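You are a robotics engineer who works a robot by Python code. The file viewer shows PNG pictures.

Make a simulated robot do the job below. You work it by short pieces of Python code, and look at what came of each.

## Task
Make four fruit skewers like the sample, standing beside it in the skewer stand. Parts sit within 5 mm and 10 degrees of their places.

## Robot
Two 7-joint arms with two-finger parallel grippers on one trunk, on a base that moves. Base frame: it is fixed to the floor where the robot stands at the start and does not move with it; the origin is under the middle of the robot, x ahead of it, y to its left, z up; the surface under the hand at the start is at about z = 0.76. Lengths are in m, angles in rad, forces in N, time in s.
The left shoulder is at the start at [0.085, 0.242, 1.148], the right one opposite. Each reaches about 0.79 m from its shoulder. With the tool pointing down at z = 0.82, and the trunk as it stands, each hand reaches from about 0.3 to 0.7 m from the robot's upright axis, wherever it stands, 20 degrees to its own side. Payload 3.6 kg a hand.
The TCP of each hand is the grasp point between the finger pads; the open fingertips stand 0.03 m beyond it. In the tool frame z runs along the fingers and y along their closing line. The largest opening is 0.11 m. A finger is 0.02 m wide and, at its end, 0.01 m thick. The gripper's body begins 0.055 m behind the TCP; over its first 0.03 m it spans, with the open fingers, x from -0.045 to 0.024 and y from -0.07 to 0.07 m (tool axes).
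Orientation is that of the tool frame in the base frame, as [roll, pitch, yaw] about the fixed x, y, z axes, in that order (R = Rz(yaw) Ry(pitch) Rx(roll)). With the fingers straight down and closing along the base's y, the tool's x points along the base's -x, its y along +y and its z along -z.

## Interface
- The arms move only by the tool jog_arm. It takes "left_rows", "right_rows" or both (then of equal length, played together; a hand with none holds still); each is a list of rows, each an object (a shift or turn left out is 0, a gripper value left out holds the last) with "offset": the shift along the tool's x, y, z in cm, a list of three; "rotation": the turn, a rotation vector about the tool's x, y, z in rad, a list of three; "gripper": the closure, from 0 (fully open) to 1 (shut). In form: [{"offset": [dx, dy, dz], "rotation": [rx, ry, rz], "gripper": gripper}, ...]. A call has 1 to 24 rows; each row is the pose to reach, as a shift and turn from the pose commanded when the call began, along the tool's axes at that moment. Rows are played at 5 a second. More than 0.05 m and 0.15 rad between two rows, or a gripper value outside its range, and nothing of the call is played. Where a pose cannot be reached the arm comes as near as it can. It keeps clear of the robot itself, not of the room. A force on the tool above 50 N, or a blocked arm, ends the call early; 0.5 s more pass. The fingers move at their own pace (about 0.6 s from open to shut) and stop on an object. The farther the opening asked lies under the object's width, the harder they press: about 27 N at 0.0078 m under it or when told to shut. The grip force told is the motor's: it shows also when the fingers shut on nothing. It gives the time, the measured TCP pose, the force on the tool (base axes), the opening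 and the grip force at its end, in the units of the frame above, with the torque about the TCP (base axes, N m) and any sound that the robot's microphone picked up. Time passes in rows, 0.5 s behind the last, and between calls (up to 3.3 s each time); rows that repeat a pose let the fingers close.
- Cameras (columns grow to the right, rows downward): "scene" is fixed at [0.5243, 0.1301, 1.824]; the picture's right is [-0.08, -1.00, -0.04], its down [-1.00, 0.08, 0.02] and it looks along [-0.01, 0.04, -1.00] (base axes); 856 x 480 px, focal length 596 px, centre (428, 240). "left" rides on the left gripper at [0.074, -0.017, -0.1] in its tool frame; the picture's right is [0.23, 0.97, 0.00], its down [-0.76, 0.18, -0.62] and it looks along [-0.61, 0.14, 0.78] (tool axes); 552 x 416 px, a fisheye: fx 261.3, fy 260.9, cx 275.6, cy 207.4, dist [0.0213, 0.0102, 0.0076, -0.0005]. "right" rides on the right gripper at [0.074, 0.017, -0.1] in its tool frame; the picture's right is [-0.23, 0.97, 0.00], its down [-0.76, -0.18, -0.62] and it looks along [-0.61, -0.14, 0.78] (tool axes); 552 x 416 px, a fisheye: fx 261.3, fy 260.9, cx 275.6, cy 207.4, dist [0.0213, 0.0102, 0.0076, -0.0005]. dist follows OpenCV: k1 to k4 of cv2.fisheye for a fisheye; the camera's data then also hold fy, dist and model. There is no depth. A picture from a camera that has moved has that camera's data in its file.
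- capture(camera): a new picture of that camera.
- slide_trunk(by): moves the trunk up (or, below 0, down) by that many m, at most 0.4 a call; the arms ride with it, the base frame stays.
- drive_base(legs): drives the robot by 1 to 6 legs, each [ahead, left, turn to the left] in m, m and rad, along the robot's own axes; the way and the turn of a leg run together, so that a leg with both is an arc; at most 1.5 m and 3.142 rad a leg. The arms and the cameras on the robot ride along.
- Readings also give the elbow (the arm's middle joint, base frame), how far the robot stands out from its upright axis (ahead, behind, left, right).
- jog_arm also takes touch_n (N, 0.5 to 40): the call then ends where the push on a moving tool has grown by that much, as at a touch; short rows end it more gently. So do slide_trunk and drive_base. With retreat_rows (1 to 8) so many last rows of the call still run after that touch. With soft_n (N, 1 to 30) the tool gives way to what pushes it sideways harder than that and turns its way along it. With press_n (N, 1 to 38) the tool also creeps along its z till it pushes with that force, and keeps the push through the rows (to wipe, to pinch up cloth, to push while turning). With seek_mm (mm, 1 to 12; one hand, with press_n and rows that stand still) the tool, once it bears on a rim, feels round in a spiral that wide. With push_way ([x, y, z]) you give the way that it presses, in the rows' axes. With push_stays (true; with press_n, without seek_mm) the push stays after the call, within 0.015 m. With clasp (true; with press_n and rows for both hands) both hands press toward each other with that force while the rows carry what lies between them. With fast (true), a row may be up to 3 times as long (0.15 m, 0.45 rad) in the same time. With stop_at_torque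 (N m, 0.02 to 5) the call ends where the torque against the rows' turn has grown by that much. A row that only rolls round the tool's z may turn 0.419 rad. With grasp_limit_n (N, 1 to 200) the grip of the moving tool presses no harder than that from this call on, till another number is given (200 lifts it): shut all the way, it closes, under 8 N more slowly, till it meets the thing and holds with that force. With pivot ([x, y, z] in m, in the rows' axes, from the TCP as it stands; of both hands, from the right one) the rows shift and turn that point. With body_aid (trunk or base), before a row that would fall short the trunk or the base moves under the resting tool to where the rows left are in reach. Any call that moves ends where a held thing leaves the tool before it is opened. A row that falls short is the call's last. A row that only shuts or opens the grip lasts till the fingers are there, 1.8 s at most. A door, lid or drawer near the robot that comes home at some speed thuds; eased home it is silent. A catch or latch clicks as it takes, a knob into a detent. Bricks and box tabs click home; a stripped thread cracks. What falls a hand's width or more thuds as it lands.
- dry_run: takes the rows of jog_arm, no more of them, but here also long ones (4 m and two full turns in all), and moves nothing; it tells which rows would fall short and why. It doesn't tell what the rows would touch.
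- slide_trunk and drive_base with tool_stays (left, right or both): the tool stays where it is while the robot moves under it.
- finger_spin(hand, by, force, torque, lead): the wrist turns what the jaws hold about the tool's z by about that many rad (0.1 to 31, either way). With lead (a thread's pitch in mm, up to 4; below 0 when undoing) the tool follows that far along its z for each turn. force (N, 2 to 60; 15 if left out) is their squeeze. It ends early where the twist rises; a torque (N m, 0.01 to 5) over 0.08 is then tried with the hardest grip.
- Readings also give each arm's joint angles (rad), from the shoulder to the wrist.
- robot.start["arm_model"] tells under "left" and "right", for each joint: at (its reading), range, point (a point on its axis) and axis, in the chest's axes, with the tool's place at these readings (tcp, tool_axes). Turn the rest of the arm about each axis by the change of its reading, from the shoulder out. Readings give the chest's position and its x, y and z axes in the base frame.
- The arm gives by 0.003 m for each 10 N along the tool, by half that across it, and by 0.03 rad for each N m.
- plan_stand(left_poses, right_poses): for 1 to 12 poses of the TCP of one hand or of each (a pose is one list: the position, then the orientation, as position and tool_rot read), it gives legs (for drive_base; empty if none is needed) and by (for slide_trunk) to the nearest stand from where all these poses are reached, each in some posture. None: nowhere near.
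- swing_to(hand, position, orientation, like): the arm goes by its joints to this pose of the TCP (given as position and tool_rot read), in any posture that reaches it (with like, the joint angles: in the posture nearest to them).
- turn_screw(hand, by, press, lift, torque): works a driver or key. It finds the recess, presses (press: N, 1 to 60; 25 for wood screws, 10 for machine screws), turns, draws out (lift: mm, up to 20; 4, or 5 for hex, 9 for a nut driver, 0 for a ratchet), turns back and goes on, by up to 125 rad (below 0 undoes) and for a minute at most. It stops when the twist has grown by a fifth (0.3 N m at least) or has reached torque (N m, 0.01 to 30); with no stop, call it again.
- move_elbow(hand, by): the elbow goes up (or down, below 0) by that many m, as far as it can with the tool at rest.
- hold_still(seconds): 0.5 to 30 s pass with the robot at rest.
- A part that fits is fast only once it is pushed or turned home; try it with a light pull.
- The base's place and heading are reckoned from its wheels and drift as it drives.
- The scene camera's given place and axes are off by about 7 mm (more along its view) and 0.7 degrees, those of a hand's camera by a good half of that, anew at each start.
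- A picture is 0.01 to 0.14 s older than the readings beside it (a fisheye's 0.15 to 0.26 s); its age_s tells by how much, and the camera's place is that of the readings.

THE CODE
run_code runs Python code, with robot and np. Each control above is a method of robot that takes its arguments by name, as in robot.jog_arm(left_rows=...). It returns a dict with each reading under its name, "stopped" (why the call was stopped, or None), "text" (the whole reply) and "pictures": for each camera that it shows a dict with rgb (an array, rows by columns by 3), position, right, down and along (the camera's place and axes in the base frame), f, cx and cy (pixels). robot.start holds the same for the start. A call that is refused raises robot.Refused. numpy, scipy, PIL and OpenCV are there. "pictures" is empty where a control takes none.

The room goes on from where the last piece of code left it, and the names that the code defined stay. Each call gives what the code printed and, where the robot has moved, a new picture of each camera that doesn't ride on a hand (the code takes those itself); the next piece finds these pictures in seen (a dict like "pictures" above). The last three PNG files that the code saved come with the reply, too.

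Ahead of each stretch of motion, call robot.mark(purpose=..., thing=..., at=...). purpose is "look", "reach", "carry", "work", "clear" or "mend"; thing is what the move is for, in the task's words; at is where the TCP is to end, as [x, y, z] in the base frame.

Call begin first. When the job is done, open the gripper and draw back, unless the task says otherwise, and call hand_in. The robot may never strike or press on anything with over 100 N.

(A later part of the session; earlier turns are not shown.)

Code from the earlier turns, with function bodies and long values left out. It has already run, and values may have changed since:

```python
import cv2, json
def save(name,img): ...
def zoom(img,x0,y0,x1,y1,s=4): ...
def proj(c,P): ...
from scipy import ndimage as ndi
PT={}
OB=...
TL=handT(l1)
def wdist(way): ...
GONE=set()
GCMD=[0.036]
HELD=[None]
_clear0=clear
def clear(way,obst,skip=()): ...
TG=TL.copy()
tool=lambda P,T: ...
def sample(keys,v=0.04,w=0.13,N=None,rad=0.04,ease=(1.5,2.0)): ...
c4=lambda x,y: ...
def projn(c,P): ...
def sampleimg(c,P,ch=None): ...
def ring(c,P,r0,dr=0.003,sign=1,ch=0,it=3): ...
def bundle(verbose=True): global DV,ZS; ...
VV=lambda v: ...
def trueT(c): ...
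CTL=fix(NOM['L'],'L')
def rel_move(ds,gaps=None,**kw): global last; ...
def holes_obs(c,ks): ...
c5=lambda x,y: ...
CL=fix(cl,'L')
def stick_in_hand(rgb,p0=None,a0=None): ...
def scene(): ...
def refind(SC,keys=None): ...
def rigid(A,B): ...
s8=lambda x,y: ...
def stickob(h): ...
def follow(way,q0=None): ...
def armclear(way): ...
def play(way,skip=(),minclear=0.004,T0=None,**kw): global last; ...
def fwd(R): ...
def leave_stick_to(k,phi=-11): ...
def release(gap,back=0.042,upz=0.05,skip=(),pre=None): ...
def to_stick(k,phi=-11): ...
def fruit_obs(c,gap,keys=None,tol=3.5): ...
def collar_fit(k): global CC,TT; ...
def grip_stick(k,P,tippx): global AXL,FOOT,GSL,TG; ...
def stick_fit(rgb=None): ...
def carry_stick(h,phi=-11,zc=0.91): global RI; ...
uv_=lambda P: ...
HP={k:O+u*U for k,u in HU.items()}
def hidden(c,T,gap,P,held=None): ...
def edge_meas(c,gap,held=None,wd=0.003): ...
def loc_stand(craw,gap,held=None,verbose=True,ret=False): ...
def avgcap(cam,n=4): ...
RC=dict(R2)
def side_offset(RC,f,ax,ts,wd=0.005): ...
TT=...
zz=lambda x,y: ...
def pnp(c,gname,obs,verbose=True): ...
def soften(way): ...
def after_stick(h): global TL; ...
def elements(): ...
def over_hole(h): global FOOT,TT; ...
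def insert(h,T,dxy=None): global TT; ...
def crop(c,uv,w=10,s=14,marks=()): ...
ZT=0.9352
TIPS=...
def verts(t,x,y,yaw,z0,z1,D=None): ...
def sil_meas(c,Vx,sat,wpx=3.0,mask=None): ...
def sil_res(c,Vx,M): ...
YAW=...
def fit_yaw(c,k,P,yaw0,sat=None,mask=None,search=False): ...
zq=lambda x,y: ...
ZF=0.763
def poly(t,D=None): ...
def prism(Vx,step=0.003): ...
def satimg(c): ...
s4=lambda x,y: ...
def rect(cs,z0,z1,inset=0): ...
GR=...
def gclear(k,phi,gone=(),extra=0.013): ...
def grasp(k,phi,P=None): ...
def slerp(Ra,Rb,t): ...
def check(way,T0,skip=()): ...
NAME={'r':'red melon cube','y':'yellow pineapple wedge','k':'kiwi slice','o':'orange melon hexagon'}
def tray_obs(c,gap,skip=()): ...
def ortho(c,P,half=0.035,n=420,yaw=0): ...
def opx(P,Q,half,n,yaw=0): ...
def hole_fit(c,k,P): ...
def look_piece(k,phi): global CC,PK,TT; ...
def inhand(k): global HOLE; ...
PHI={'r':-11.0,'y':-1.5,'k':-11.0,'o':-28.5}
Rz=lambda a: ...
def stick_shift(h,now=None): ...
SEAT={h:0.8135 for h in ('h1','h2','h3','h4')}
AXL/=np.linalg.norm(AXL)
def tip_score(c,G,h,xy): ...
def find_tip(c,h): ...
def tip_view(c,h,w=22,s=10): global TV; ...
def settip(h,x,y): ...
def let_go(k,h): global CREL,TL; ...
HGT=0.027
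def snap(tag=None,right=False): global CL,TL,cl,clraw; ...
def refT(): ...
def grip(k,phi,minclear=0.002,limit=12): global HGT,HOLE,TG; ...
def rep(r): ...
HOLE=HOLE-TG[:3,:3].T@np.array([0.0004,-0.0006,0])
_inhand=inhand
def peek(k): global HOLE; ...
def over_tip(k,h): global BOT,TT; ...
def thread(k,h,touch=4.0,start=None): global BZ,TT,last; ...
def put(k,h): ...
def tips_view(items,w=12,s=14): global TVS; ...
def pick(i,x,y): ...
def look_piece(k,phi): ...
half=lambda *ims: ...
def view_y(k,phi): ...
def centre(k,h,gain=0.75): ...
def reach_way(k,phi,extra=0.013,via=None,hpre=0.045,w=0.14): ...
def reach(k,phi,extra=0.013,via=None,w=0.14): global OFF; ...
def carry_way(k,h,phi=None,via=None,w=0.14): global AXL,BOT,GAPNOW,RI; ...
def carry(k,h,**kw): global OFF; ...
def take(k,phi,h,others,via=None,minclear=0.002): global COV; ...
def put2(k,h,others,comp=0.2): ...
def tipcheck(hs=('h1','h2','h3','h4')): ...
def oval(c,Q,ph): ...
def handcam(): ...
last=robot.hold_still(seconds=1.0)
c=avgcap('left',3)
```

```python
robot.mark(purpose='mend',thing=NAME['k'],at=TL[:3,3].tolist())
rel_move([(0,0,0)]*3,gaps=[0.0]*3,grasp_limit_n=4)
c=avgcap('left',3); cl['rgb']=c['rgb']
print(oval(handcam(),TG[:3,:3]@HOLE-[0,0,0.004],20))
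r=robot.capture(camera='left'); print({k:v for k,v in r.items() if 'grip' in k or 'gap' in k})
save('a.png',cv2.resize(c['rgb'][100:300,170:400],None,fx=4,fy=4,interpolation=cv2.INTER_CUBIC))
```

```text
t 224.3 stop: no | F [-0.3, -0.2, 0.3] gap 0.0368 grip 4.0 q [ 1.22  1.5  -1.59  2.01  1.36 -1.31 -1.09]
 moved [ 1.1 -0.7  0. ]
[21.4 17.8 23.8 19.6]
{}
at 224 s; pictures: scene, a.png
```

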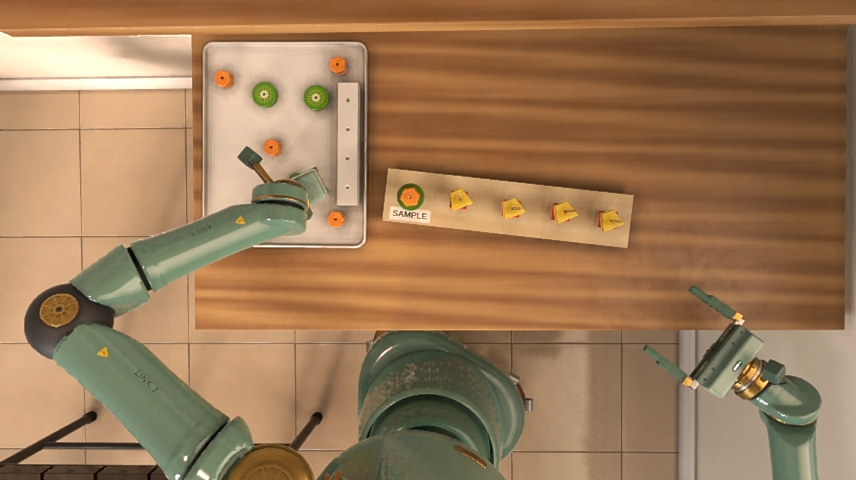

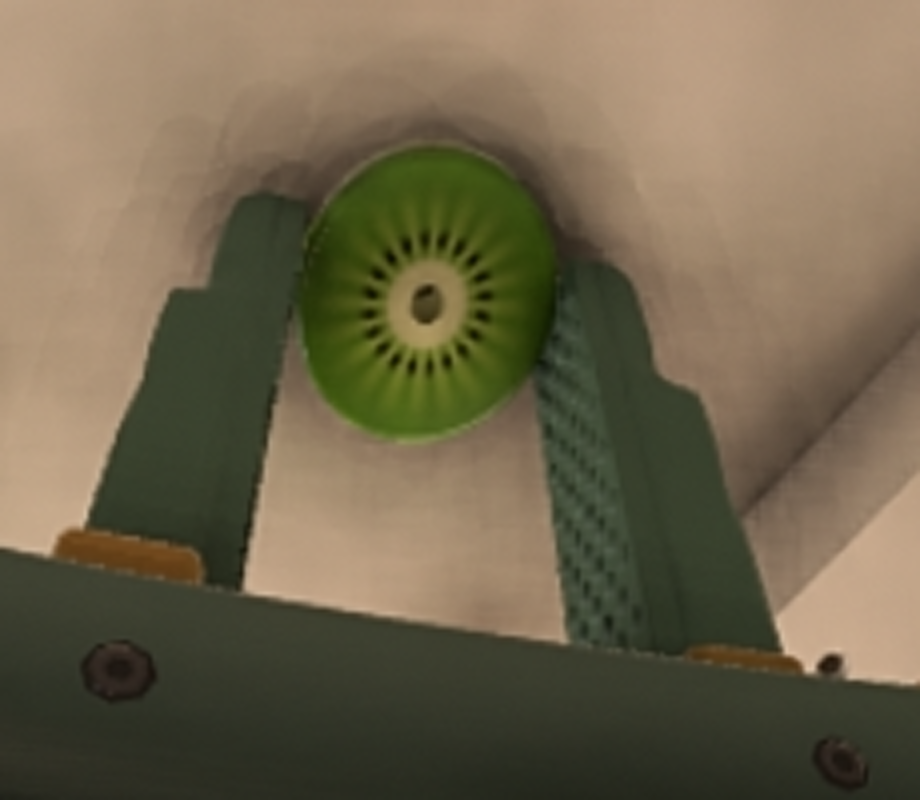

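```python
def carry(k,h,lim=None,**kw):
    global OFF
    way=carry_way(k,h,**kw); ex={}
    for w in (0.148,0.165,0.18):
        if len(way)>24: way=carry_way(k,h,w=w,**kw); ex={'fast':True} if w>0.15 else {}
    if lim: ex['grasp_limit_n']=lim
    robot.mark(purpose='carry',thing=NAME[k[0]],at=way[-1][0].tolist())
    cz=clear(way[2:-4],OB); assert cz[0][0]>8,cz
    play(way,T0=TG,minclear=0.0015,**ex); OFF=TL[:3,3]-way[-1][0]; return over_tip(k,h)
TG[:3,3]+=[0.0006,-0.0004,0]
i1=_inhand('k3'); print(HOLE, PHI, HGT, HELD[0] is not None)
way=carry_way('k3','h4',via=[(0.615,0.22,0.972)]); print(len(way), clear(way[2:-4],OB)[:3], wdist(way))
save('a.png',i1)
```

```text
in hand: moved [-0.5 -0.4] r 2.52 e 0.23 side 0.0
[0.0004 0.     0.0242] {'r': -11.0, 'y': 0.3, 'k': -11.0, 'o': -28.5} 0.012 True
20 [(np.float64(31.9), 'sample', 'held', 5), (np.float64(32.8), 'sth4', 'held', 13), (np.float64(35.5), 'sth1', 'held', 7)] (np.float64(0.338), np.float64(0.528))
at 224 s; pictures: a.png
```

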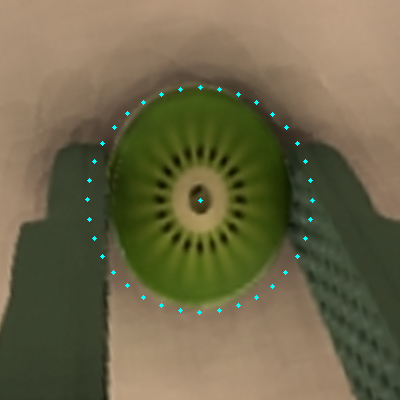

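```python
i2=carry('k3','h4',lim=2.5,via=[(0.615,0.22,0.972)])
save('a.png',np.concatenate([i1,i2],1))
print(oval(handcam(),TG[:3,:3]@HOLE-[0,0,0.004],20))
COV=loc_stand(cl,GR['k']['w'],held=(HOLE-HGT/2*AXL,0.028),verbose=False); save('b.png',tips_view([(COV,o) for o in ['h3']],s=10))
RC['rgb']=avgcap('right',2)['rgb']; u=proj(RC,[*HP['h4'][:2],0.93])[0].astype(int); print(u)
save('c.png',cv2.resize(RC['rgb'][max(0,u[1]-50):u[1]+70,u[0]-60:u[0]+60],None,fx=6,fy=6,interpolation=cv2.INTER_CUBIC))
```

```text
20 rows; clear [(10.5, 'sth4', 'held', 19), (17.5, 'sth4', 'finger', 19), (31.5, 'holder', 'finger', 0)] wrist [0.338 0.528] arm clear 0.132, joint margin 0.36 (j4), min|q6| 1.32, end q [ 1.65  0.04 -1.35  1.21  1.87 -2.14 -0.87]
t 228.5 stop: no | F [0.1, -0.2, -0.9] gap 0.037 grip 4.2 q [ 1.7   0.06 -1.43  1.22  1.91 -2.08 -0.88]
 off [-0.1  2.4  0.3] ori [-10.88  14.91  -0.12]
 in hand: moved [-0.6 -0.3] r 2.13 e 0.06 side 0.1
 loc [-0.1  0.  -0.5  0.1  0.9 -0.3] ul:1 -0.93 ur:12 0.01 vb:77 0.01 vf:60 0.04 mad 0.10
bottom to tip [-0.1 -2.5 -9.7] axis [ 0.0013 -0.0016  1.    ] ref-vis [-0.2 -0.  -0.4]
[25.8 17.4 23.  17. ]
[322 -26]
at 229 s; pictures: scene, a.png, b.png, c.png
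```

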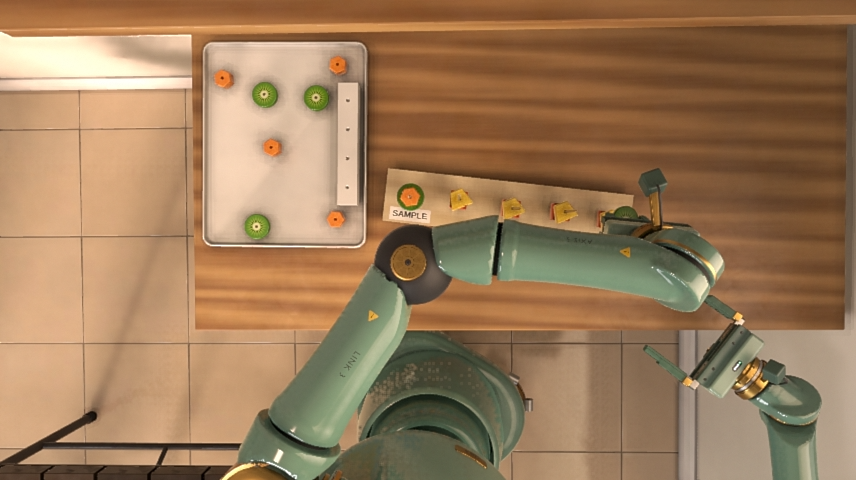

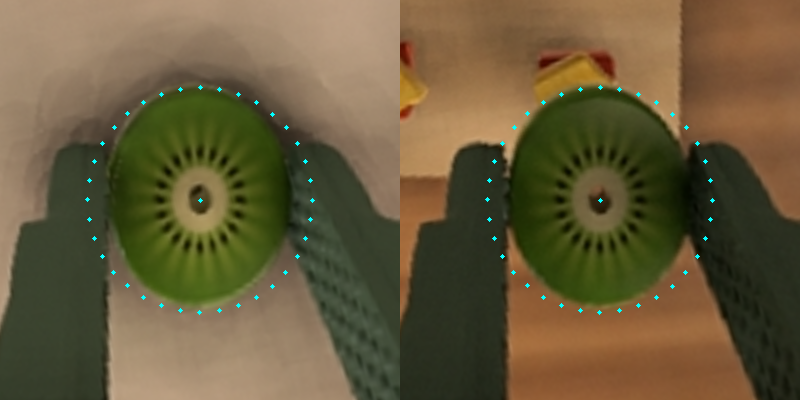

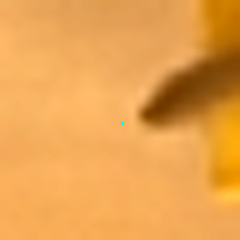

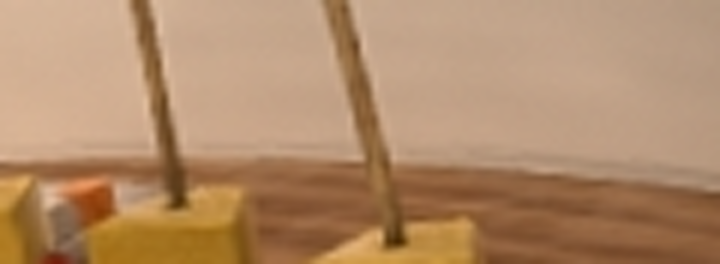

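```python
def put(k,h):
    i1=thread(k,h,touch=3.0 if k[0]=='k' else 4.0); save('a.png',i1)
    if abs(BZ-SEAT[h])>0.003: print('NOT SEATED'); return
    i2=let_go(k,h); save('a.png',cv2.resize(np.concatenate([i1,cv2.resize(i2,(800,400),interpolation=cv2.INTER_AREA)],1),None,fx=0.75,fy=0.75,interpolation=cv2.INTER_AREA))
put2('k3','h4',['h3','h2'])
```

```text
12 rows; clear [(20.7, 'sth3', 'rail', 11), (34.1, 'sth3', 'held', 8), (99.6, 'sth2', 'rail', 11)] wrist [0.527 0.54 ] arm clear 0.091, joint margin 0.42 (j2), min|q6| 1.89, end q [ 1.53  0.02 -1.46  1.12  1.66 -1.89 -1.01]
t 233.1 stop: stopped in row 12 (left hand): the force on the tool changed | F [-0.2, -0.6, -0.5] gap 0.0374 grip 3.4 q [ 1.54  0.02 -1.45  1.13  1.68 -1.9  -1.01]
 off [0.6 0.6 5.1] ori [-10.86  14.96   0.08]
 in hand: moved [-0.1 -0. ] r 2.43 e 0.15 side 0.0
 loc [-0.2 -0.3 -0.   0.6  1.   0. ] ur:10 -0.04 vb:58 -0.01 vf:7 -0.04 mad 0.09
bottom z 0.8601 (seat 0.8596) xy off hole [-0.   1.8]
7 rows; clear [(17.3, 'sth3', 'finger', 0), (96.1, 'sth2', 'finger', 0), (175.3, 'sth1', 'finger', 0)] wrist [0.519 0.539] arm clear 0.095, joint margin 0.43 (j2), min|q6| 1.90, end q [ 1.69  0.04 -1.44  1.27  1.92 -2.09 -0.81]
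t 235.3 stop: no | F [0.4, -0.5, 0.2] gap 0.0586 grip 0.0 q [ 1.69  0.04 -1.44  1.27  1.92 -2.09 -0.8 ]
 off [-1.2  0.2  0. ] ori [-10.87  14.94   0.03]
 loc [-0.1 -0.3  0.2  0.4  1.8  0.4] la:3 -0.34 ur:21 0.06 vb:71 -0.02 vf:76 0.01 mad 0.12
tip h4 [1.1 8.7] score 0.66
at 235 s; pictures: scene, a.png, b.png
```

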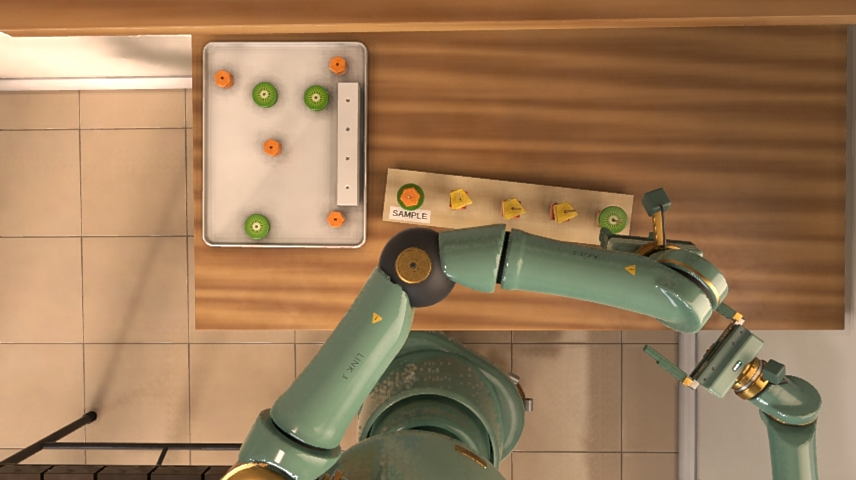

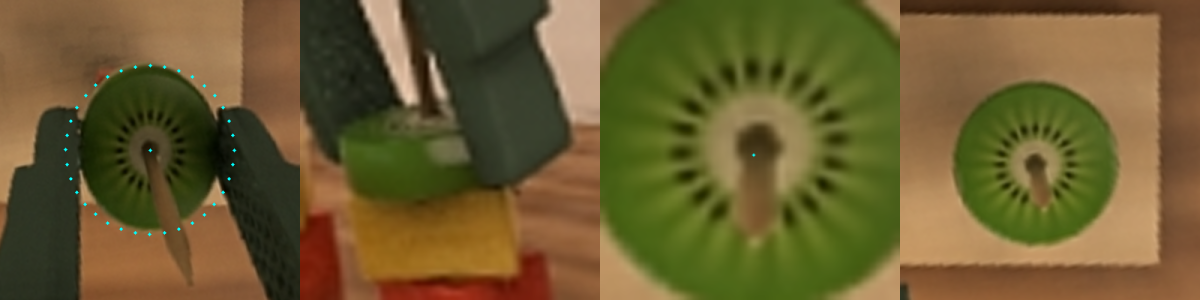

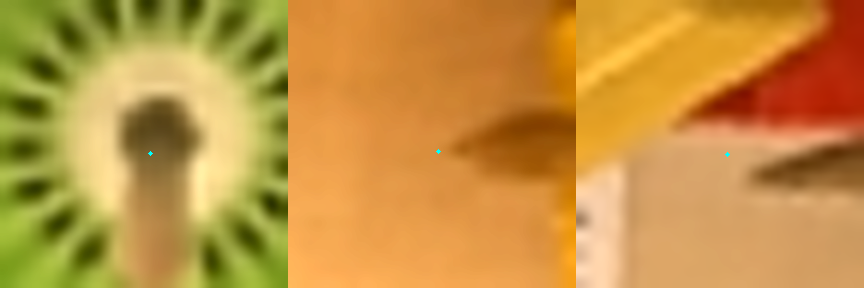

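```python
TIPS['h4']=HP['h4']*[1,1,0]+[-0.006,0.0075,ZT]
save('b.png',tips_view([(CREL,h) for h in ['h4','h3','h2','h1']],s=12))
save('a.png',tipcheck())
```

```text
code55:6: RuntimeWarning: invalid value encountered in divide
  z=zoom(im,x0+40,y0+40,x0+40+2*w,y0+40+2*w,s).astype(float); lo,hi=np.percentile(z,1),np.percentile(z,99.5); z=np.clip((z-lo)/(hi-lo)*255,0,255).astype(np.uint8).copy()
code55:6: RuntimeWarning: invalid value encountered in cast
  z=zoom(im,x0+40,y0+40,x0+40+2*w,y0+40+2*w,s).astype(float); lo,hi=np.percentile(z,1),np.percentile(z,99.5); z=np.clip((z-lo)/(hi-lo)*255,0,255).astype(np.uint8).copy()
at 235 s; pictures: b.png, a.png
```

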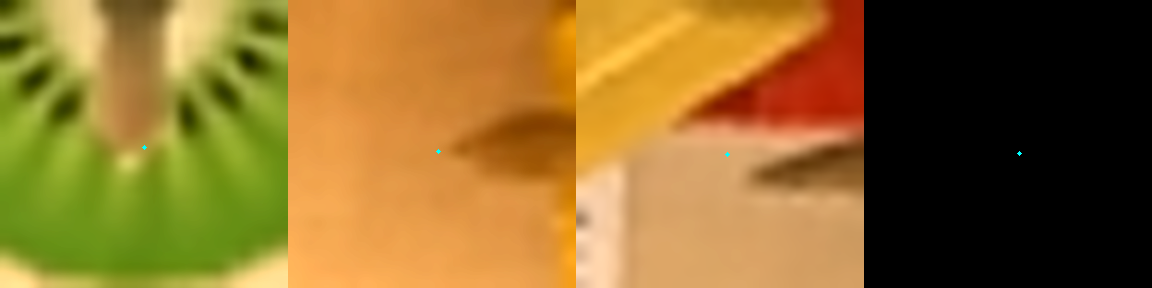

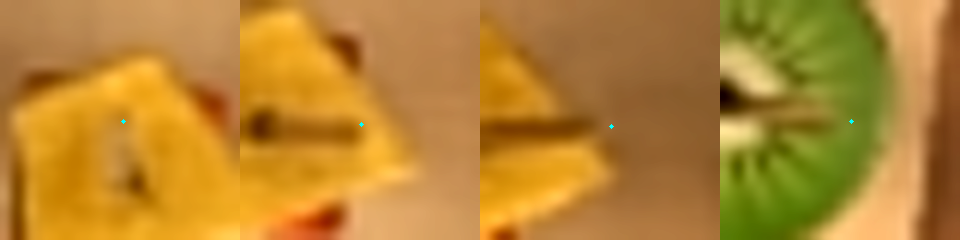

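```python
TIPS['h4']=pick(0,127,168)
def grip(k,phi,minclear=0.002,limit=None):
    global TG,HOLE,HGT
    limit=limit or {'k':2.5}.get(k[0],8)
    pg,Rg=grasp(k,phi,PK); gap=GCMD[0]
    way=sample([(TT[:3,3],TT[:3,:3],gap),(pg+[0,0,0.025],Rg,gap,0.015),(pg,Rg,gap,0,0.014)],v=0.02)+[(pg,Rg,0.0)]
    cz=_clear0(way[:-1],OB,[k]); assert cz[0][0]>=minclear*1000,cz
    robot.mark(purpose='reach',thing=NAME[k[0]],at=pg.tolist()); play(way[:-1]+[(pg,Rg,1e-9)],T0=TT,skip=[k],minclear=0,grasp_limit_n=limit)
    GONE.add(k); del OB[k]; ob_=tray_obs(CL,GR[k[0]]['w'])
    TG=trueT(pnp(cl,'L',ob_)) if len(ob_)>2 else refT(); print(' grip - aim',np.round((TG[:3,3]-pg)*1000,1),'ref-aim',np.round((refT()[:3,3]-pg)*1000,1))
    HOLE=tool(PK,TG); HOLE[1]=-GR[k[0]]['side']; HGT={'r':0.027,'y':0.019,'k':0.012,'o':0.0215}[k[0]]; im=inhand(k)
    Q=TG[:3,:3]@HOLE+TG[:3,3]; HELD[0]=tool(prism(verts(k[0],Q[0],Q[1],np.radians(YAW[k]),ZF,PK[2]),0.004),TG)
    save('a.png',im)
    dg=last['left_finger_gap']-GR[k[0]]['w']
    assert -0.010<dg<0.003 and last['left_grip_force']>0.6*limit,'grip'
    return im
for k,phis in (('k1',(20,30,40,50)),('k2',(70,80,90)),('k4',(-20,-10,0))):
    for ph in phis:
        pg,Rg=grasp(k,ph,PT[k]); print(k,ph,_clear0([(pg,Rg,0.058)],OB,[k])[:2])
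```

```text
h1 picked [1.5 2.7] was [7.3 2.7]
k1 20 [(np.float64(26.5), 'k2', 'finger', 0), (np.float64(31.7), 'o1', 'finger', 0)]
k1 30 [(np.float64(30.6), 'k2', 'finger', 0), (np.float64(38.2), 'o1', 'finger', 0)]
k1 40 [(np.float64(36.6), 'k2', 'finger', 0), (np.float64(43.9), 'o1', 'finger', 0)]
k1 50 [(np.float64(41.8), 'o3', 'finger', 0), (np.float64(43.8), 'k2', 'finger', 0)]
k2 70 [(np.float64(8.4), 'o2', 'finger', 0), (np.float64(19.2), 'holder', 'finger', 0)]
k2 80 [(np.float64(10.6), 'o2', 'finger', 0), (np.float64(24.3), 'holder', 'finger', 0)]
k2 90 [(np.float64(16.2), 'o2', 'finger', 0), (np.float64(21.2), 'holder', 'finger', 0)]
k4 -20 [(np.float64(9.0), 'rim', 'finger', 0), (np.float64(83.2), 'o4', 'finger', 0)]
k4 -10 [(np.float64(15.3), 'rim', 'finger', 0), (np.float64(80.9), 'o4', 'finger', 0)]
k4 0 [(np.float64(14.3), 'rim', 'finger', 0), (np.float64(80.7), 'o4', 'finger', 0)]
at 235 s; pictures: none, as the robot has not moved
```

```python
TIPS['h4']=HP['h4']*[1,1,0]+[-0.006,0.0075,ZT]
_=tips_view([(CREL,'h4')],s=12); TIPS['h4']=pick(0,127,168)
print({h:np.round((TIPS[h]-HP[h])[:2]*1000,1) for h in ['h1','h2','h3','h4']})
reach('k1',30,via=[(0.65,0.23,1.0)])
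```

```text
h4 picked [-7.1  8.3] was [-6.   7.5]
{'h1': array([7.3, 2.7]), 'h2': array([-5.4, -5.6]), 'h3': array([ 0.4, -7.6]), 'h4': array([-7.1,  8.3])}
18 rows; clear [(27.0, 'sth4', 'finger', 0), (32.3, 'sth2', 'finger', 3), (32.9, 'sth3', 'finger', 2)] wrist [0.393 0.516] arm clear 0.162, joint margin 0.49 (j2), min|q6| 1.42, end q [ 1.3   1.28 -1.37  1.28  1.67 -1.42 -1.52]
t 239.6 stop: no | F [0.5, 0.7, 0.3] gap 0.0586 grip 0.0 q [ 1.29  1.27 -1.36  1.26  1.67 -1.42 -1.53]
 off [ 3.5 -2.4 -0.9] ori [29.57 15.09  0.3 ]
 pnp [-0.7  0.7 -0.1 -0.3  0.5 -0.4] res [0.47 0.4  0.39]
k1 hole [0.7812 0.4185 0.7752] [-0.1 -0.3] r 2.77 e 0.12 yaw None ref-vis [ 0.9 -0.1 -0.3]
at 240 s; pictures: scene, a.png
```

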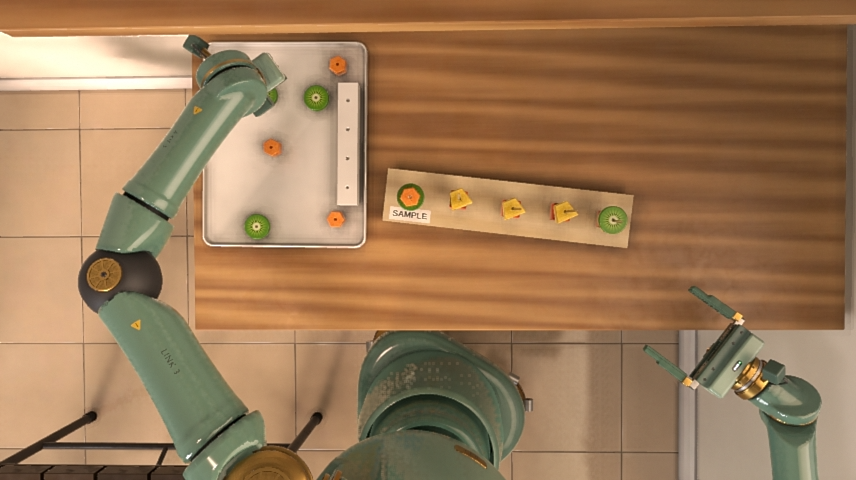

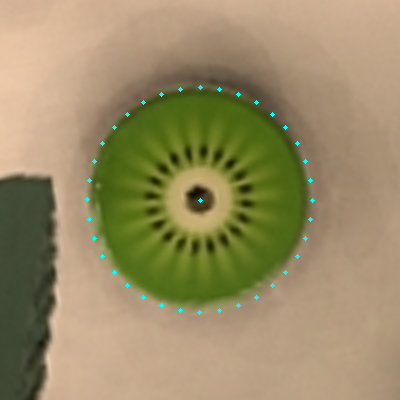

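```python
take('k1',30,'h3',['h4','h2','h1'],via=[(0.65,0.22,0.972)])
```

```text
6 rows; clear [(30.3, 'k2', 'finger', 4), (38.4, 'o1', 'finger', 3), (51.9, 'rim', 'finger', 4)] wrist [0.518 0.529] arm clear 0.212, joint margin 1.16 (j4), min|q6| 1.29, end q [ 1.21  1.22 -1.39  1.2   1.62 -1.29 -1.56]
t 242.5 stop: no | F [-0.6, -0.3, 1.7] gap 0.0412 grip 3.4 q [ 1.21  1.21 -1.37  1.18  1.62 -1.31 -1.56]
 off [ 1.1 -1.8 -0.3] ori [30.29 14.84 -0.11]
 grip - aim [ 1.1 -1.8 -0.3] ref-aim [ 1.1 -1.8 -0.3]
 in hand: moved [1.  0.4] r 2.70 e 0.10 side 0.1
20 rows; clear [(11.4, 'sth3', 'held', 19), (13.8, 'sth3', 'finger', 19), (36.4, 'sth1', 'held', 11)] wrist [0.393 0.527] arm clear 0.139, joint margin 0.59 (j4), min|q6| 1.33, end q [ 1.65  0.28 -1.39  1.5   1.94 -2.14 -0.81]
t 244.0 stop: stopped in row 6 (left hand): the held thing left the tool;  | F [-0.1, -0.1, 0.1] gap 0.0301 grip 0.0 q [ 1.37  1.33 -1.38  1.5   1.69 -1.56 -1.37]
 off [227.8 448.4 -99.6] ori [26.35 15.43  0.03]
 in hand: moved [-1.6 -1.5] r 2.81 e 0.56 side 0.6
Traceback (most recent call last):
  File "code86", line 23, in take
    i1=grip(k,phi,minclear); save('a.png',half(i1)); i2=carry(k,h,via=via); save('a.png',half(i1,i2))
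                                                        ~~~~~^^^^^^^^^^^^^
  File "code99", line 9, in carry
    play(way,T0=TG,minclear=0.0015,**ex); OFF=TL[:3,3]-way[-1][0]; return over_tip(k,h)
                                                                          ~~~~~~~~^^^^^
  File "code68", line 14, in over_tip
    c=loc_stand(cl,GR[k[0]]['w'],held=(HOLE-HGT/2*AXL,0.028)); TT=trueT(c); b=TT[:3,:3]@BOT+TT[:3,3]
  File "code39", line 45, in loc_stand
    D=np.array([ray(c0,m[2])[1] for m in M])@camR(c0)
      ~~~~~~~~~~~~~~~~~~~~~~~~~~~~~~~~~~~~~~^~~~~~~~~
ValueError: matmul: Input operand 1 has a mismatch in its core dimension 0, with gufunc signature (n?,k),(k,m?)->(n?,m?) (size 3 is different from 0)
at 244 s; pictures: scene, a.png
```

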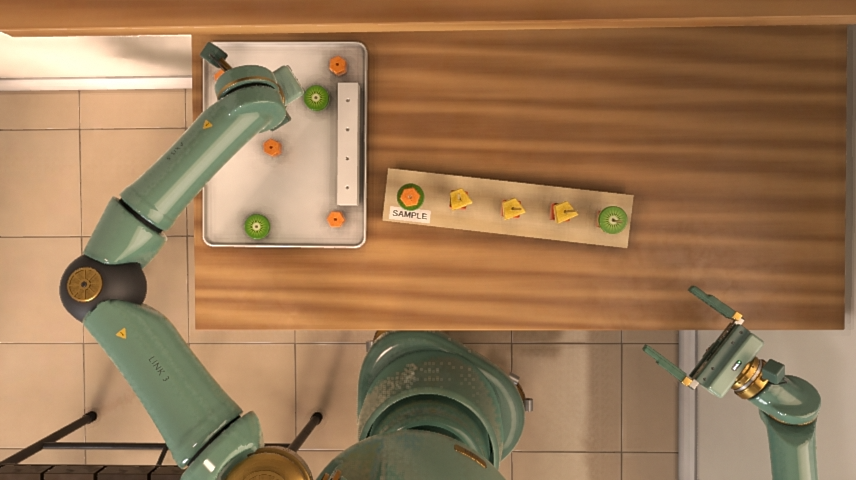

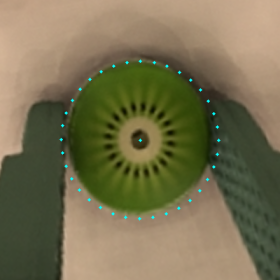

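```python
print(last['text'])
c=avgcap('left',3); cl['rgb']=c['rgb']; CL['rgb']=c['rgb']
save('a.png',cv2.resize(c['rgb'],None,fx=2,fy=2,interpolation=cv2.INTER_CUBIC))
save('b.png',ortho(CL,PK,0.08,640,0))
```

```text
time: 244.0
left_position: [0.7504, 0.3785, 0.877]
left_tool_rot: [-3.141, -0.268, 0.461]
left_ft_force: [-0.1, -0.1, 0.1]
left_torque: [-0.01, 0.01, 0.01]
left_finger_gap: 0.0301
left_grip_force: 0.0
left_joint angles: [1.372, 1.33, -1.375, 1.503, 1.689, -1.564, -1.368]
left_elbow: [0.4836, 0.5382, 1.115]
right_position: [0.3242, -0.2443, 0.8493]
right_tool_rot: [3.128, -1.393, 0.849]
right_ft_force: [-0.4, -0.2, -0.6]
right_torque: [-0.02, 0.01, 0.02]
right_finger_gap: 0.1102
right_grip_force: 0.1
right_joint angles: [0.864, 0.888, -1.084, 1.384, -0.794, 1.166, -2.175]
right_elbow: [-0.0597, -0.3093, 0.989]
left joints allow a turn about the tool's z of: [1.571, -4.363]
trunk travel left (down, up): [-0.265, 0.498]
robot x, y, heading: [0.0218, 0.2083, -0.619]
stands out: [0.577, 0.301, 0.63, 0.539]
chest position: [0.0774, 0.169, 1.1526]
chest axes: [[0.7982, -0.5745, -0.1813], [0.5841, 0.8117, -0.0004], [0.1474, -0.1056, 0.9834]]
stopped in row 6 (left hand): the held thing left the tool; the commanded pose is now the measured one
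at 245 s; pictures: a.png, b.png
```

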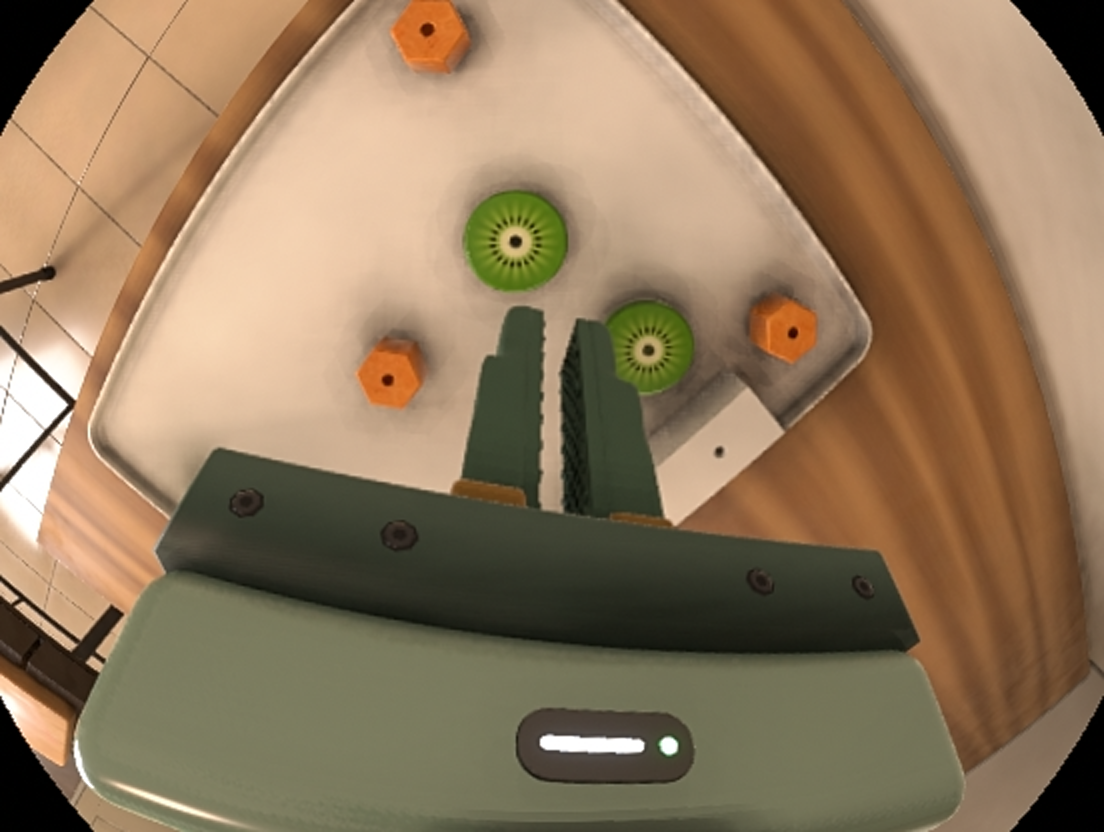

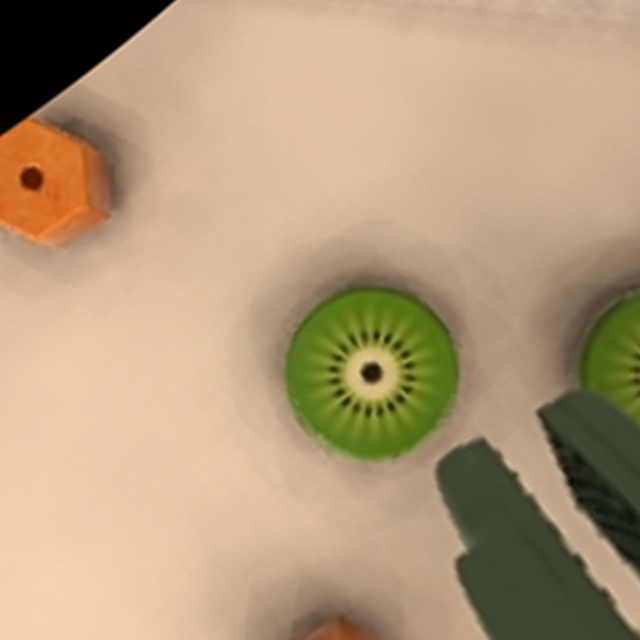

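```python
HELD[0]=None
snap(); c=avgcap('left',3); cl['rgb']=c['rgb']; CL['rgb']=c['rgb']
PT['k1']=PK+[-0.013,-0.013,0]; GCMD[0]=0.01
look_piece('k1',35)
PT['k1']=PK.copy(); GONE.discard('k1'); OB['k1']=prism(verts('k',PK[0],PK[1],0,ZF,PK[2]),0.004)
for ph in (26,30,35,40,50):
    pg,Rg=grasp('k1',ph,PK); print(ph,pg,_clear0([(pg,Rg,0.058)],OB,['k1'])[:2])
print(TT[:3,3],refT()[:3,3])
```

```text
 pnp [ 0.1  1.6 -0.3 -0.8  0.4  0.3] res [0.29 0.54 0.11 0.65 1.25]
k1 hole [0.7672 0.4045 0.7752] [-1. -1.] r 2.59 e 0.10 yaw None ref-vis [ 1.1  1.  -0.9]
26 [0.7617 0.4019 0.7966] [(np.float64(14.1), 'k2', 'finger', 0), (np.float64(40.4), 'o3', 'finger', 0)]
30 [0.7619 0.4015 0.7966] [(np.float64(15.5), 'k2', 'finger', 0), (np.float64(37.6), 'o3', 'finger', 0)]
35 [0.7622 0.401  0.7966] [(np.float64(17.2), 'k2', 'finger', 0), (np.float64(33.7), 'o3', 'finger', 0)]
40 [0.7625 0.4006 0.7966] [(np.float64(19.7), 'k2', 'finger', 0), (np.float64(30.0), 'o3', 'finger', 0)]
50 [0.7632 0.3999 0.7966] [(np.float64(23.2), 'o3', 'finger', 0), (np.float64(25.2), 'k2', 'finger', 0)]
[0.7487 0.3773 0.8787] [0.7498 0.3783 0.8782]
at 245 s; pictures: a.png
```

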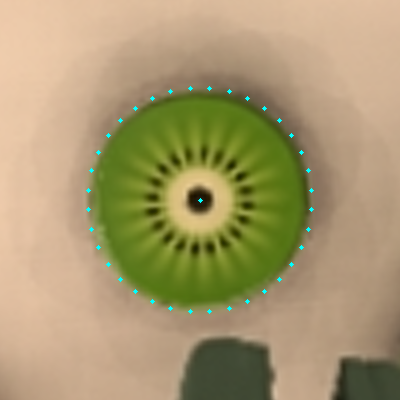

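```python
def grip(k,phi,minclear=0.002,limit=None,way=None,purpose='reach',wait=None):
    global TG,HOLE,HGT
    limit=limit or {'k':6}.get(k[0],10); wait={'k':4}.get(k[0],0) if wait is None else wait
    pg,Rg=grasp(k,phi,PK); gap=GCMD[0]
    way=(way or sample([(TT[:3,3],TT[:3,:3],gap),(pg+[0,0,0.025],Rg,gap,0.015),(pg,Rg,gap,0,0.014)],v=0.02))
    cz=_clear0(way,OB,[k]); assert cz[0][0]>=minclear*1000,cz
    robot.mark(purpose=purpose,thing=NAME[k[0]],at=pg.tolist()); play(way+[(pg,Rg,1e-9)]*(1+wait),T0=TT,skip=[k],minclear=0,grasp_limit_n=limit)
    GONE.add(k); del OB[k]; ob_=tray_obs(CL,GR[k[0]]['w'])
    TG=trueT(pnp(cl,'L',ob_)) if len(ob_)>2 else refT(); print(' grip - aim',np.round((TG[:3,3]-pg)*1000,1),'ref-aim',np.round((refT()[:3,3]-pg)*1000,1))
    HOLE=tool(PK,TG); HOLE[1]=-GR[k[0]]['side']; HGT={'r':0.027,'y':0.019,'k':0.012,'o':0.0215}[k[0]]; im=inhand(k)
    Q=TG[:3,:3]@HOLE+TG[:3,3]; HELD[0]=tool(prism(verts(k[0],Q[0],Q[1],np.radians(YAW[k]),ZF,PK[2]),0.004),TG)
    save('a.png',im)
    dg=last['left_finger_gap']-GR[k[0]]['w']
    assert -0.010<dg<0.003 and last['left_grip_force']>0.6*limit,'grip'
    return im
pg,Rg=grasp('k1',28,PK)
way=sample([(TT[:3,3],TT[:3,:3],0.03),(pg+[-0.002,-0.004,0.055],Rg,0.058,0.02),(pg+[0,0,0.025],Rg,0.058,0.015),(pg,Rg,0.058,0,0.014)],v=0.02)
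print([(np.round(w[0],3).tolist(),round(w[2],3)) for w in way])
i1=grip('k1',28,way=way,purpose='mend')
```

```text
[([0.751, 0.381, 0.874], 0.035), ([0.756, 0.392, 0.859], 0.05), ([0.76, 0.399, 0.842], 0.058), ([0.761, 0.401, 0.823], 0.058), ([0.762, 0.402, 0.81], 0.058), ([0.762, 0.402, 0.8], 0.058), ([0.762, 0.402, 0.797], 0.058)]
12 rows; clear [(14.7, 'k2', 'finger', 6), (39.1, 'o3', 'finger', 6), (56.4, 'o1', 'finger', 5)] wrist [0.481 0.514] arm clear 0.195, joint margin 1.02 (j4), min|q6| 1.29, end q [ 1.23  1.25 -1.42  1.3   1.6  -1.29 -1.51]
t 249.4 stop: no | F [-0.5, -0.5, 2.6] gap 0.0377 grip 5.9 q [ 1.21  1.24 -1.4   1.29  1.6  -1.3  -1.51]
 off [ 0.4 -0.1 -0.5] ori [28.23 14.87  0.01]
 grip - aim [ 0.4 -0.1 -0.5] ref-aim [ 0.4 -0.1 -0.5]
 in hand: moved [0.7 0.2] r 2.58 e 0.09 side 0.2
at 249 s; pictures: scene, a.png
```

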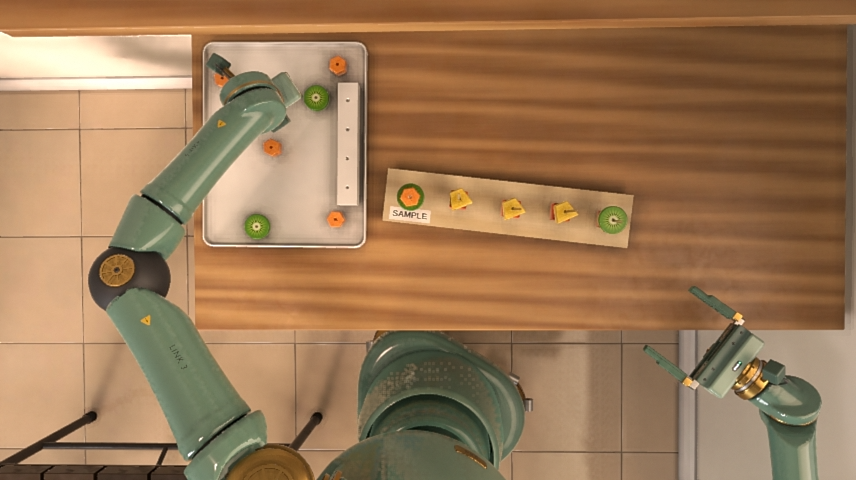

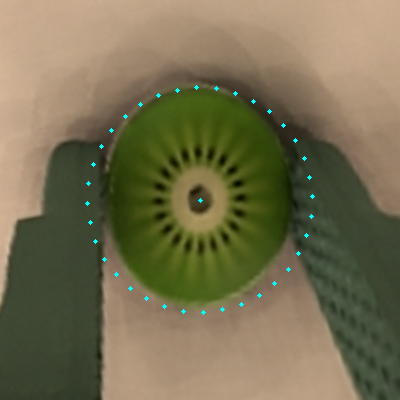

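```python
GR['k']['zl']=0.7662
i2=carry('k1','h3',via=[(0.65,0.22,0.972)]); save('a.png',half(i1,i2))
COV=loc_stand(cl,0.04,held=(HOLE-HGT/2*AXL,0.028),verbose=False); save('b.png',tips_view([(COV,o) for o in ['h4','h2']],s=12))
```

```text
20 rows; clear [(11.5, 'sth3', 'held', 19), (13.6, 'sth3', 'finger', 19), (21.1, 'k2', 'finger', 0)] wrist [0.392 0.512] arm clear 0.140, joint margin 0.59 (j4), min|q6| 1.33, end q [ 1.65  0.28 -1.4   1.5   1.94 -2.13 -0.81]
t 253.8 stop: no | F [-0.3, -0.2, 0.3] gap 0.0368 grip 4.4 q [ 1.69  0.29 -1.44  1.5   1.94 -2.08 -0.83]
 off [ 0.5  0.6 -0.7] ori [-11.09  15.08   0.07]
 in hand: moved [-0.8 -0.3] r 2.07 e 0.10 side 0.1
 loc [ 0.3  0.  -0.4  0.6  0.4  1.5] ul:5 -0.09 ur:6 0.00 vf:24 -0.01 mad 0.17
bottom to tip [-0.9 -0.2 -8.7] axis [-0.004   0.0029  1.    ] ref-vis [-0.2  0.3 -0.4]
at 254 s; pictures: scene, a.png, b.png
```

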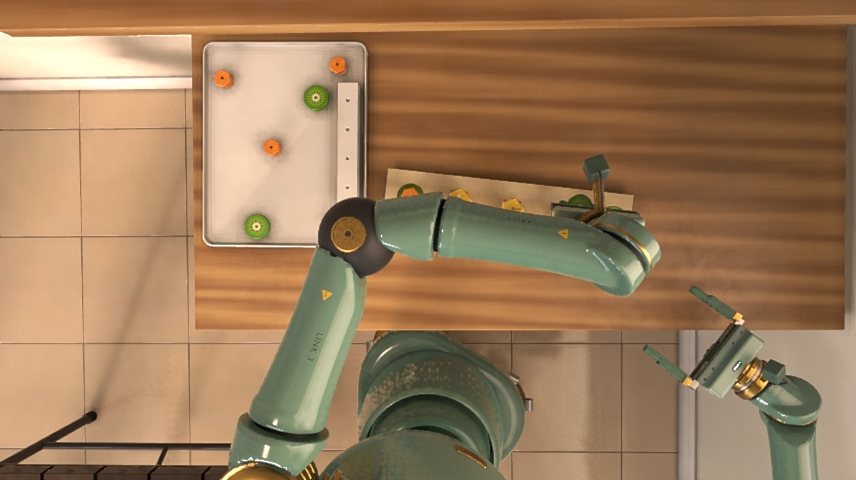

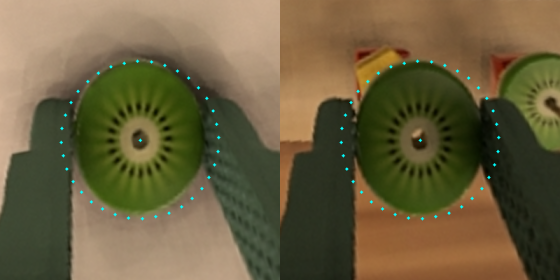

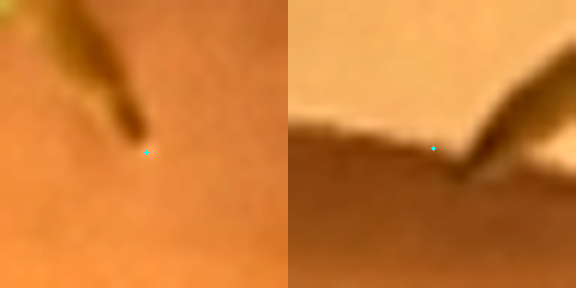

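```python
TIPS['h2']=pick(1,453,179)
put2('k1','h3',['h4','h2'])
```

```text
h2 picked [-7.1 -6.6] was [-5.4 -5.6]
12 rows; clear [(19.1, 'sth4', 'rail', 11), (21.1, 'sth2', 'rail', 11), (33.2, 'sth4', 'held', 7)] wrist [0.479 0.48 ] arm clear 0.085, joint margin 0.69 (j2), min|q6| 1.94, end q [ 1.5   0.3  -1.47  1.5   1.7  -1.94 -0.9 ]
t 258.4 stop: stopped in row 12 (left hand): the force on the tool changed | F [-0.2, 0.5, 0.0] gap 0.0368 grip 4.4 q [ 1.52  0.3  -1.47  1.5   1.72 -1.95 -0.9 ]
 off [-0.3 -0.2  5. ] ori [-11.09  14.56   0.07]
 in hand: moved [-0.2 -0.5] r 2.73 e 0.14 side 0.5
 loc [ 0.  -0.3 -0.4  0.5  1.2  0.8] ur:5 0.04 vb:74 -0.01 vf:6 0.08 mad 0.10
bottom z 0.8603 (seat 0.8596) xy off hole [ 0.1 -1.6]
7 rows; clear [(16.5, 'sth4', 'finger', 0), (19.7, 'sth2', 'finger', 0), (98.2, 'sth1', 'finger', 0)] wrist [0.457 0.48 ] arm clear 0.089, joint margin 0.71 (j2), min|q6| 1.94, end q [ 1.71  0.31 -1.47  1.62  1.99 -2.1  -0.72]
t 260.6 stop: no | F [0.7, 0.8, -0.7] gap 0.0587 grip 0.1 q [ 1.72  0.3  -1.48  1.62  2.   -2.09 -0.72]
 off [-1.7 -0.8 -0.5] ori [-11.13  14.66  -0.25]
 loc [-0.3  0.  -0.4  0.7  1.3 -0.1] la:2 -0.13 ul:5 -0.42 ur:4 -0.20 vb:83 0.04 vf:69 0.06 mad 0.13
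tip h3 [ 3.2 -0.6] score 0.59
at 261 s; pictures: scene, a.png, b.png
```

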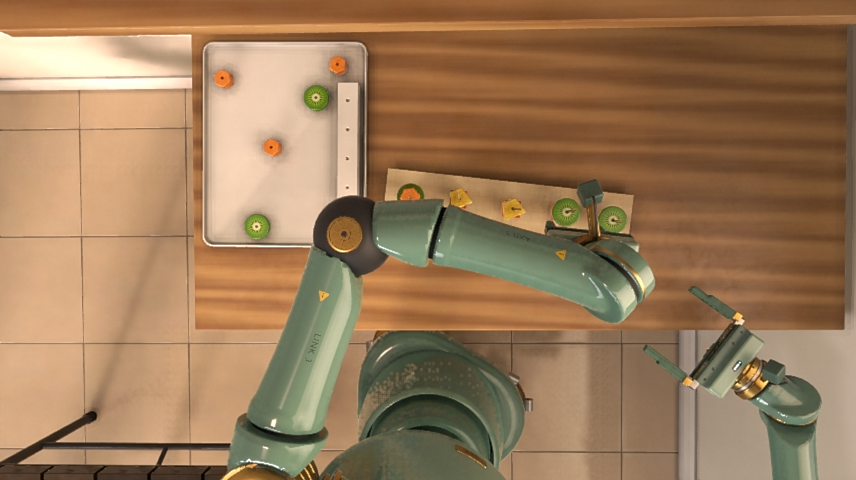

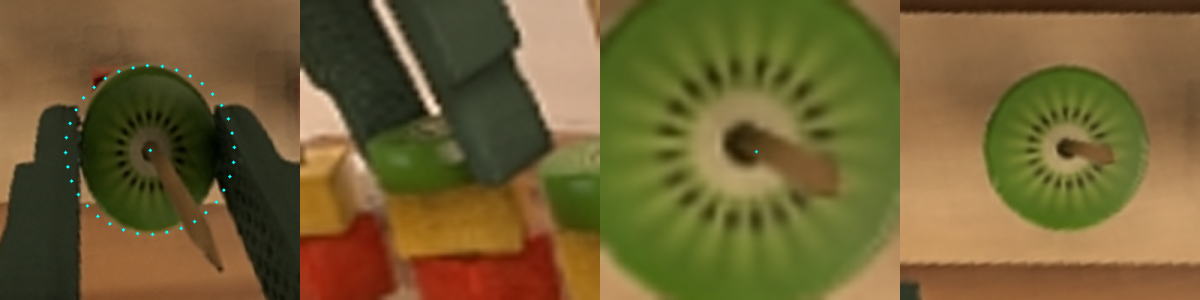

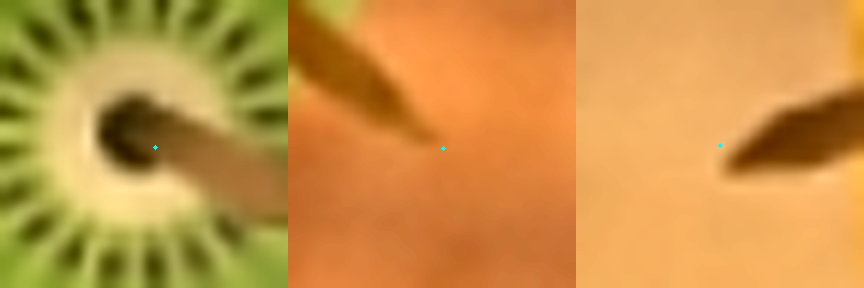

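```python
TIPS['h3']=HP['h3']*[1,1,0]+[0.0,-0.0076,ZT]
save('b.png',tips_view([(CREL,'h3'),(CREL,'h2'),(COV,'h2'),(CREL,'h1')],s=12))
```

```text
at 261 s; pictures: b.png
```

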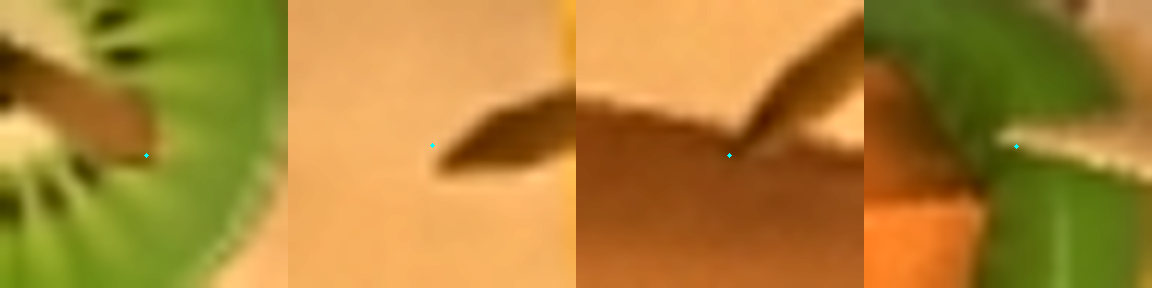

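```python
TIPS['h3']=pick(0,154,163); H2a=pick(1,432,176); H1a=pick(3,997,136)
reach('k2',85,via=[(0.65,0.2,1.0)])
save('b.png',tipcheck())
```

```text
h3 picked [-0.4 -8. ] was [ 0.  -7.6]
h2 picked [-8.7 -6.5] was [-7.1 -6.6]
h1 picked [8.2 4.2] was [7.3 2.7]
16 rows; clear [(27.8, 'sth3', 'finger', 0), (33.0, 'sth1', 'finger', 3), (33.6, 'sth2', 'finger', 1)] wrist [0.416 0.549] arm clear 0.162, joint margin 0.67 (j5), min|q6| 1.74, end q [ 1.55  0.96 -1.66  1.05  1.92 -1.74 -0.36]
t 264.0 stop: no | F [0.7, -0.2, -0.2] gap 0.0587 grip 0.2 q [ 1.55  0.98 -1.66  1.08  1.92 -1.75 -0.35]
 off [-1.9  2.4  1.8] ori [85.18 14.81  0.11]
 pnp [-0.8 -0.3 -2.1 -0.1  0.1 -0. ] res [0.11 0.09 1.35 1.33]
k2 hole [0.7671 0.3284 0.7752] [ 0. -0.] r 2.72 e 0.11 yaw None ref-vis [ 1.  -1.  -1.7]
at 264 s; pictures: scene, a.png, b.png
```

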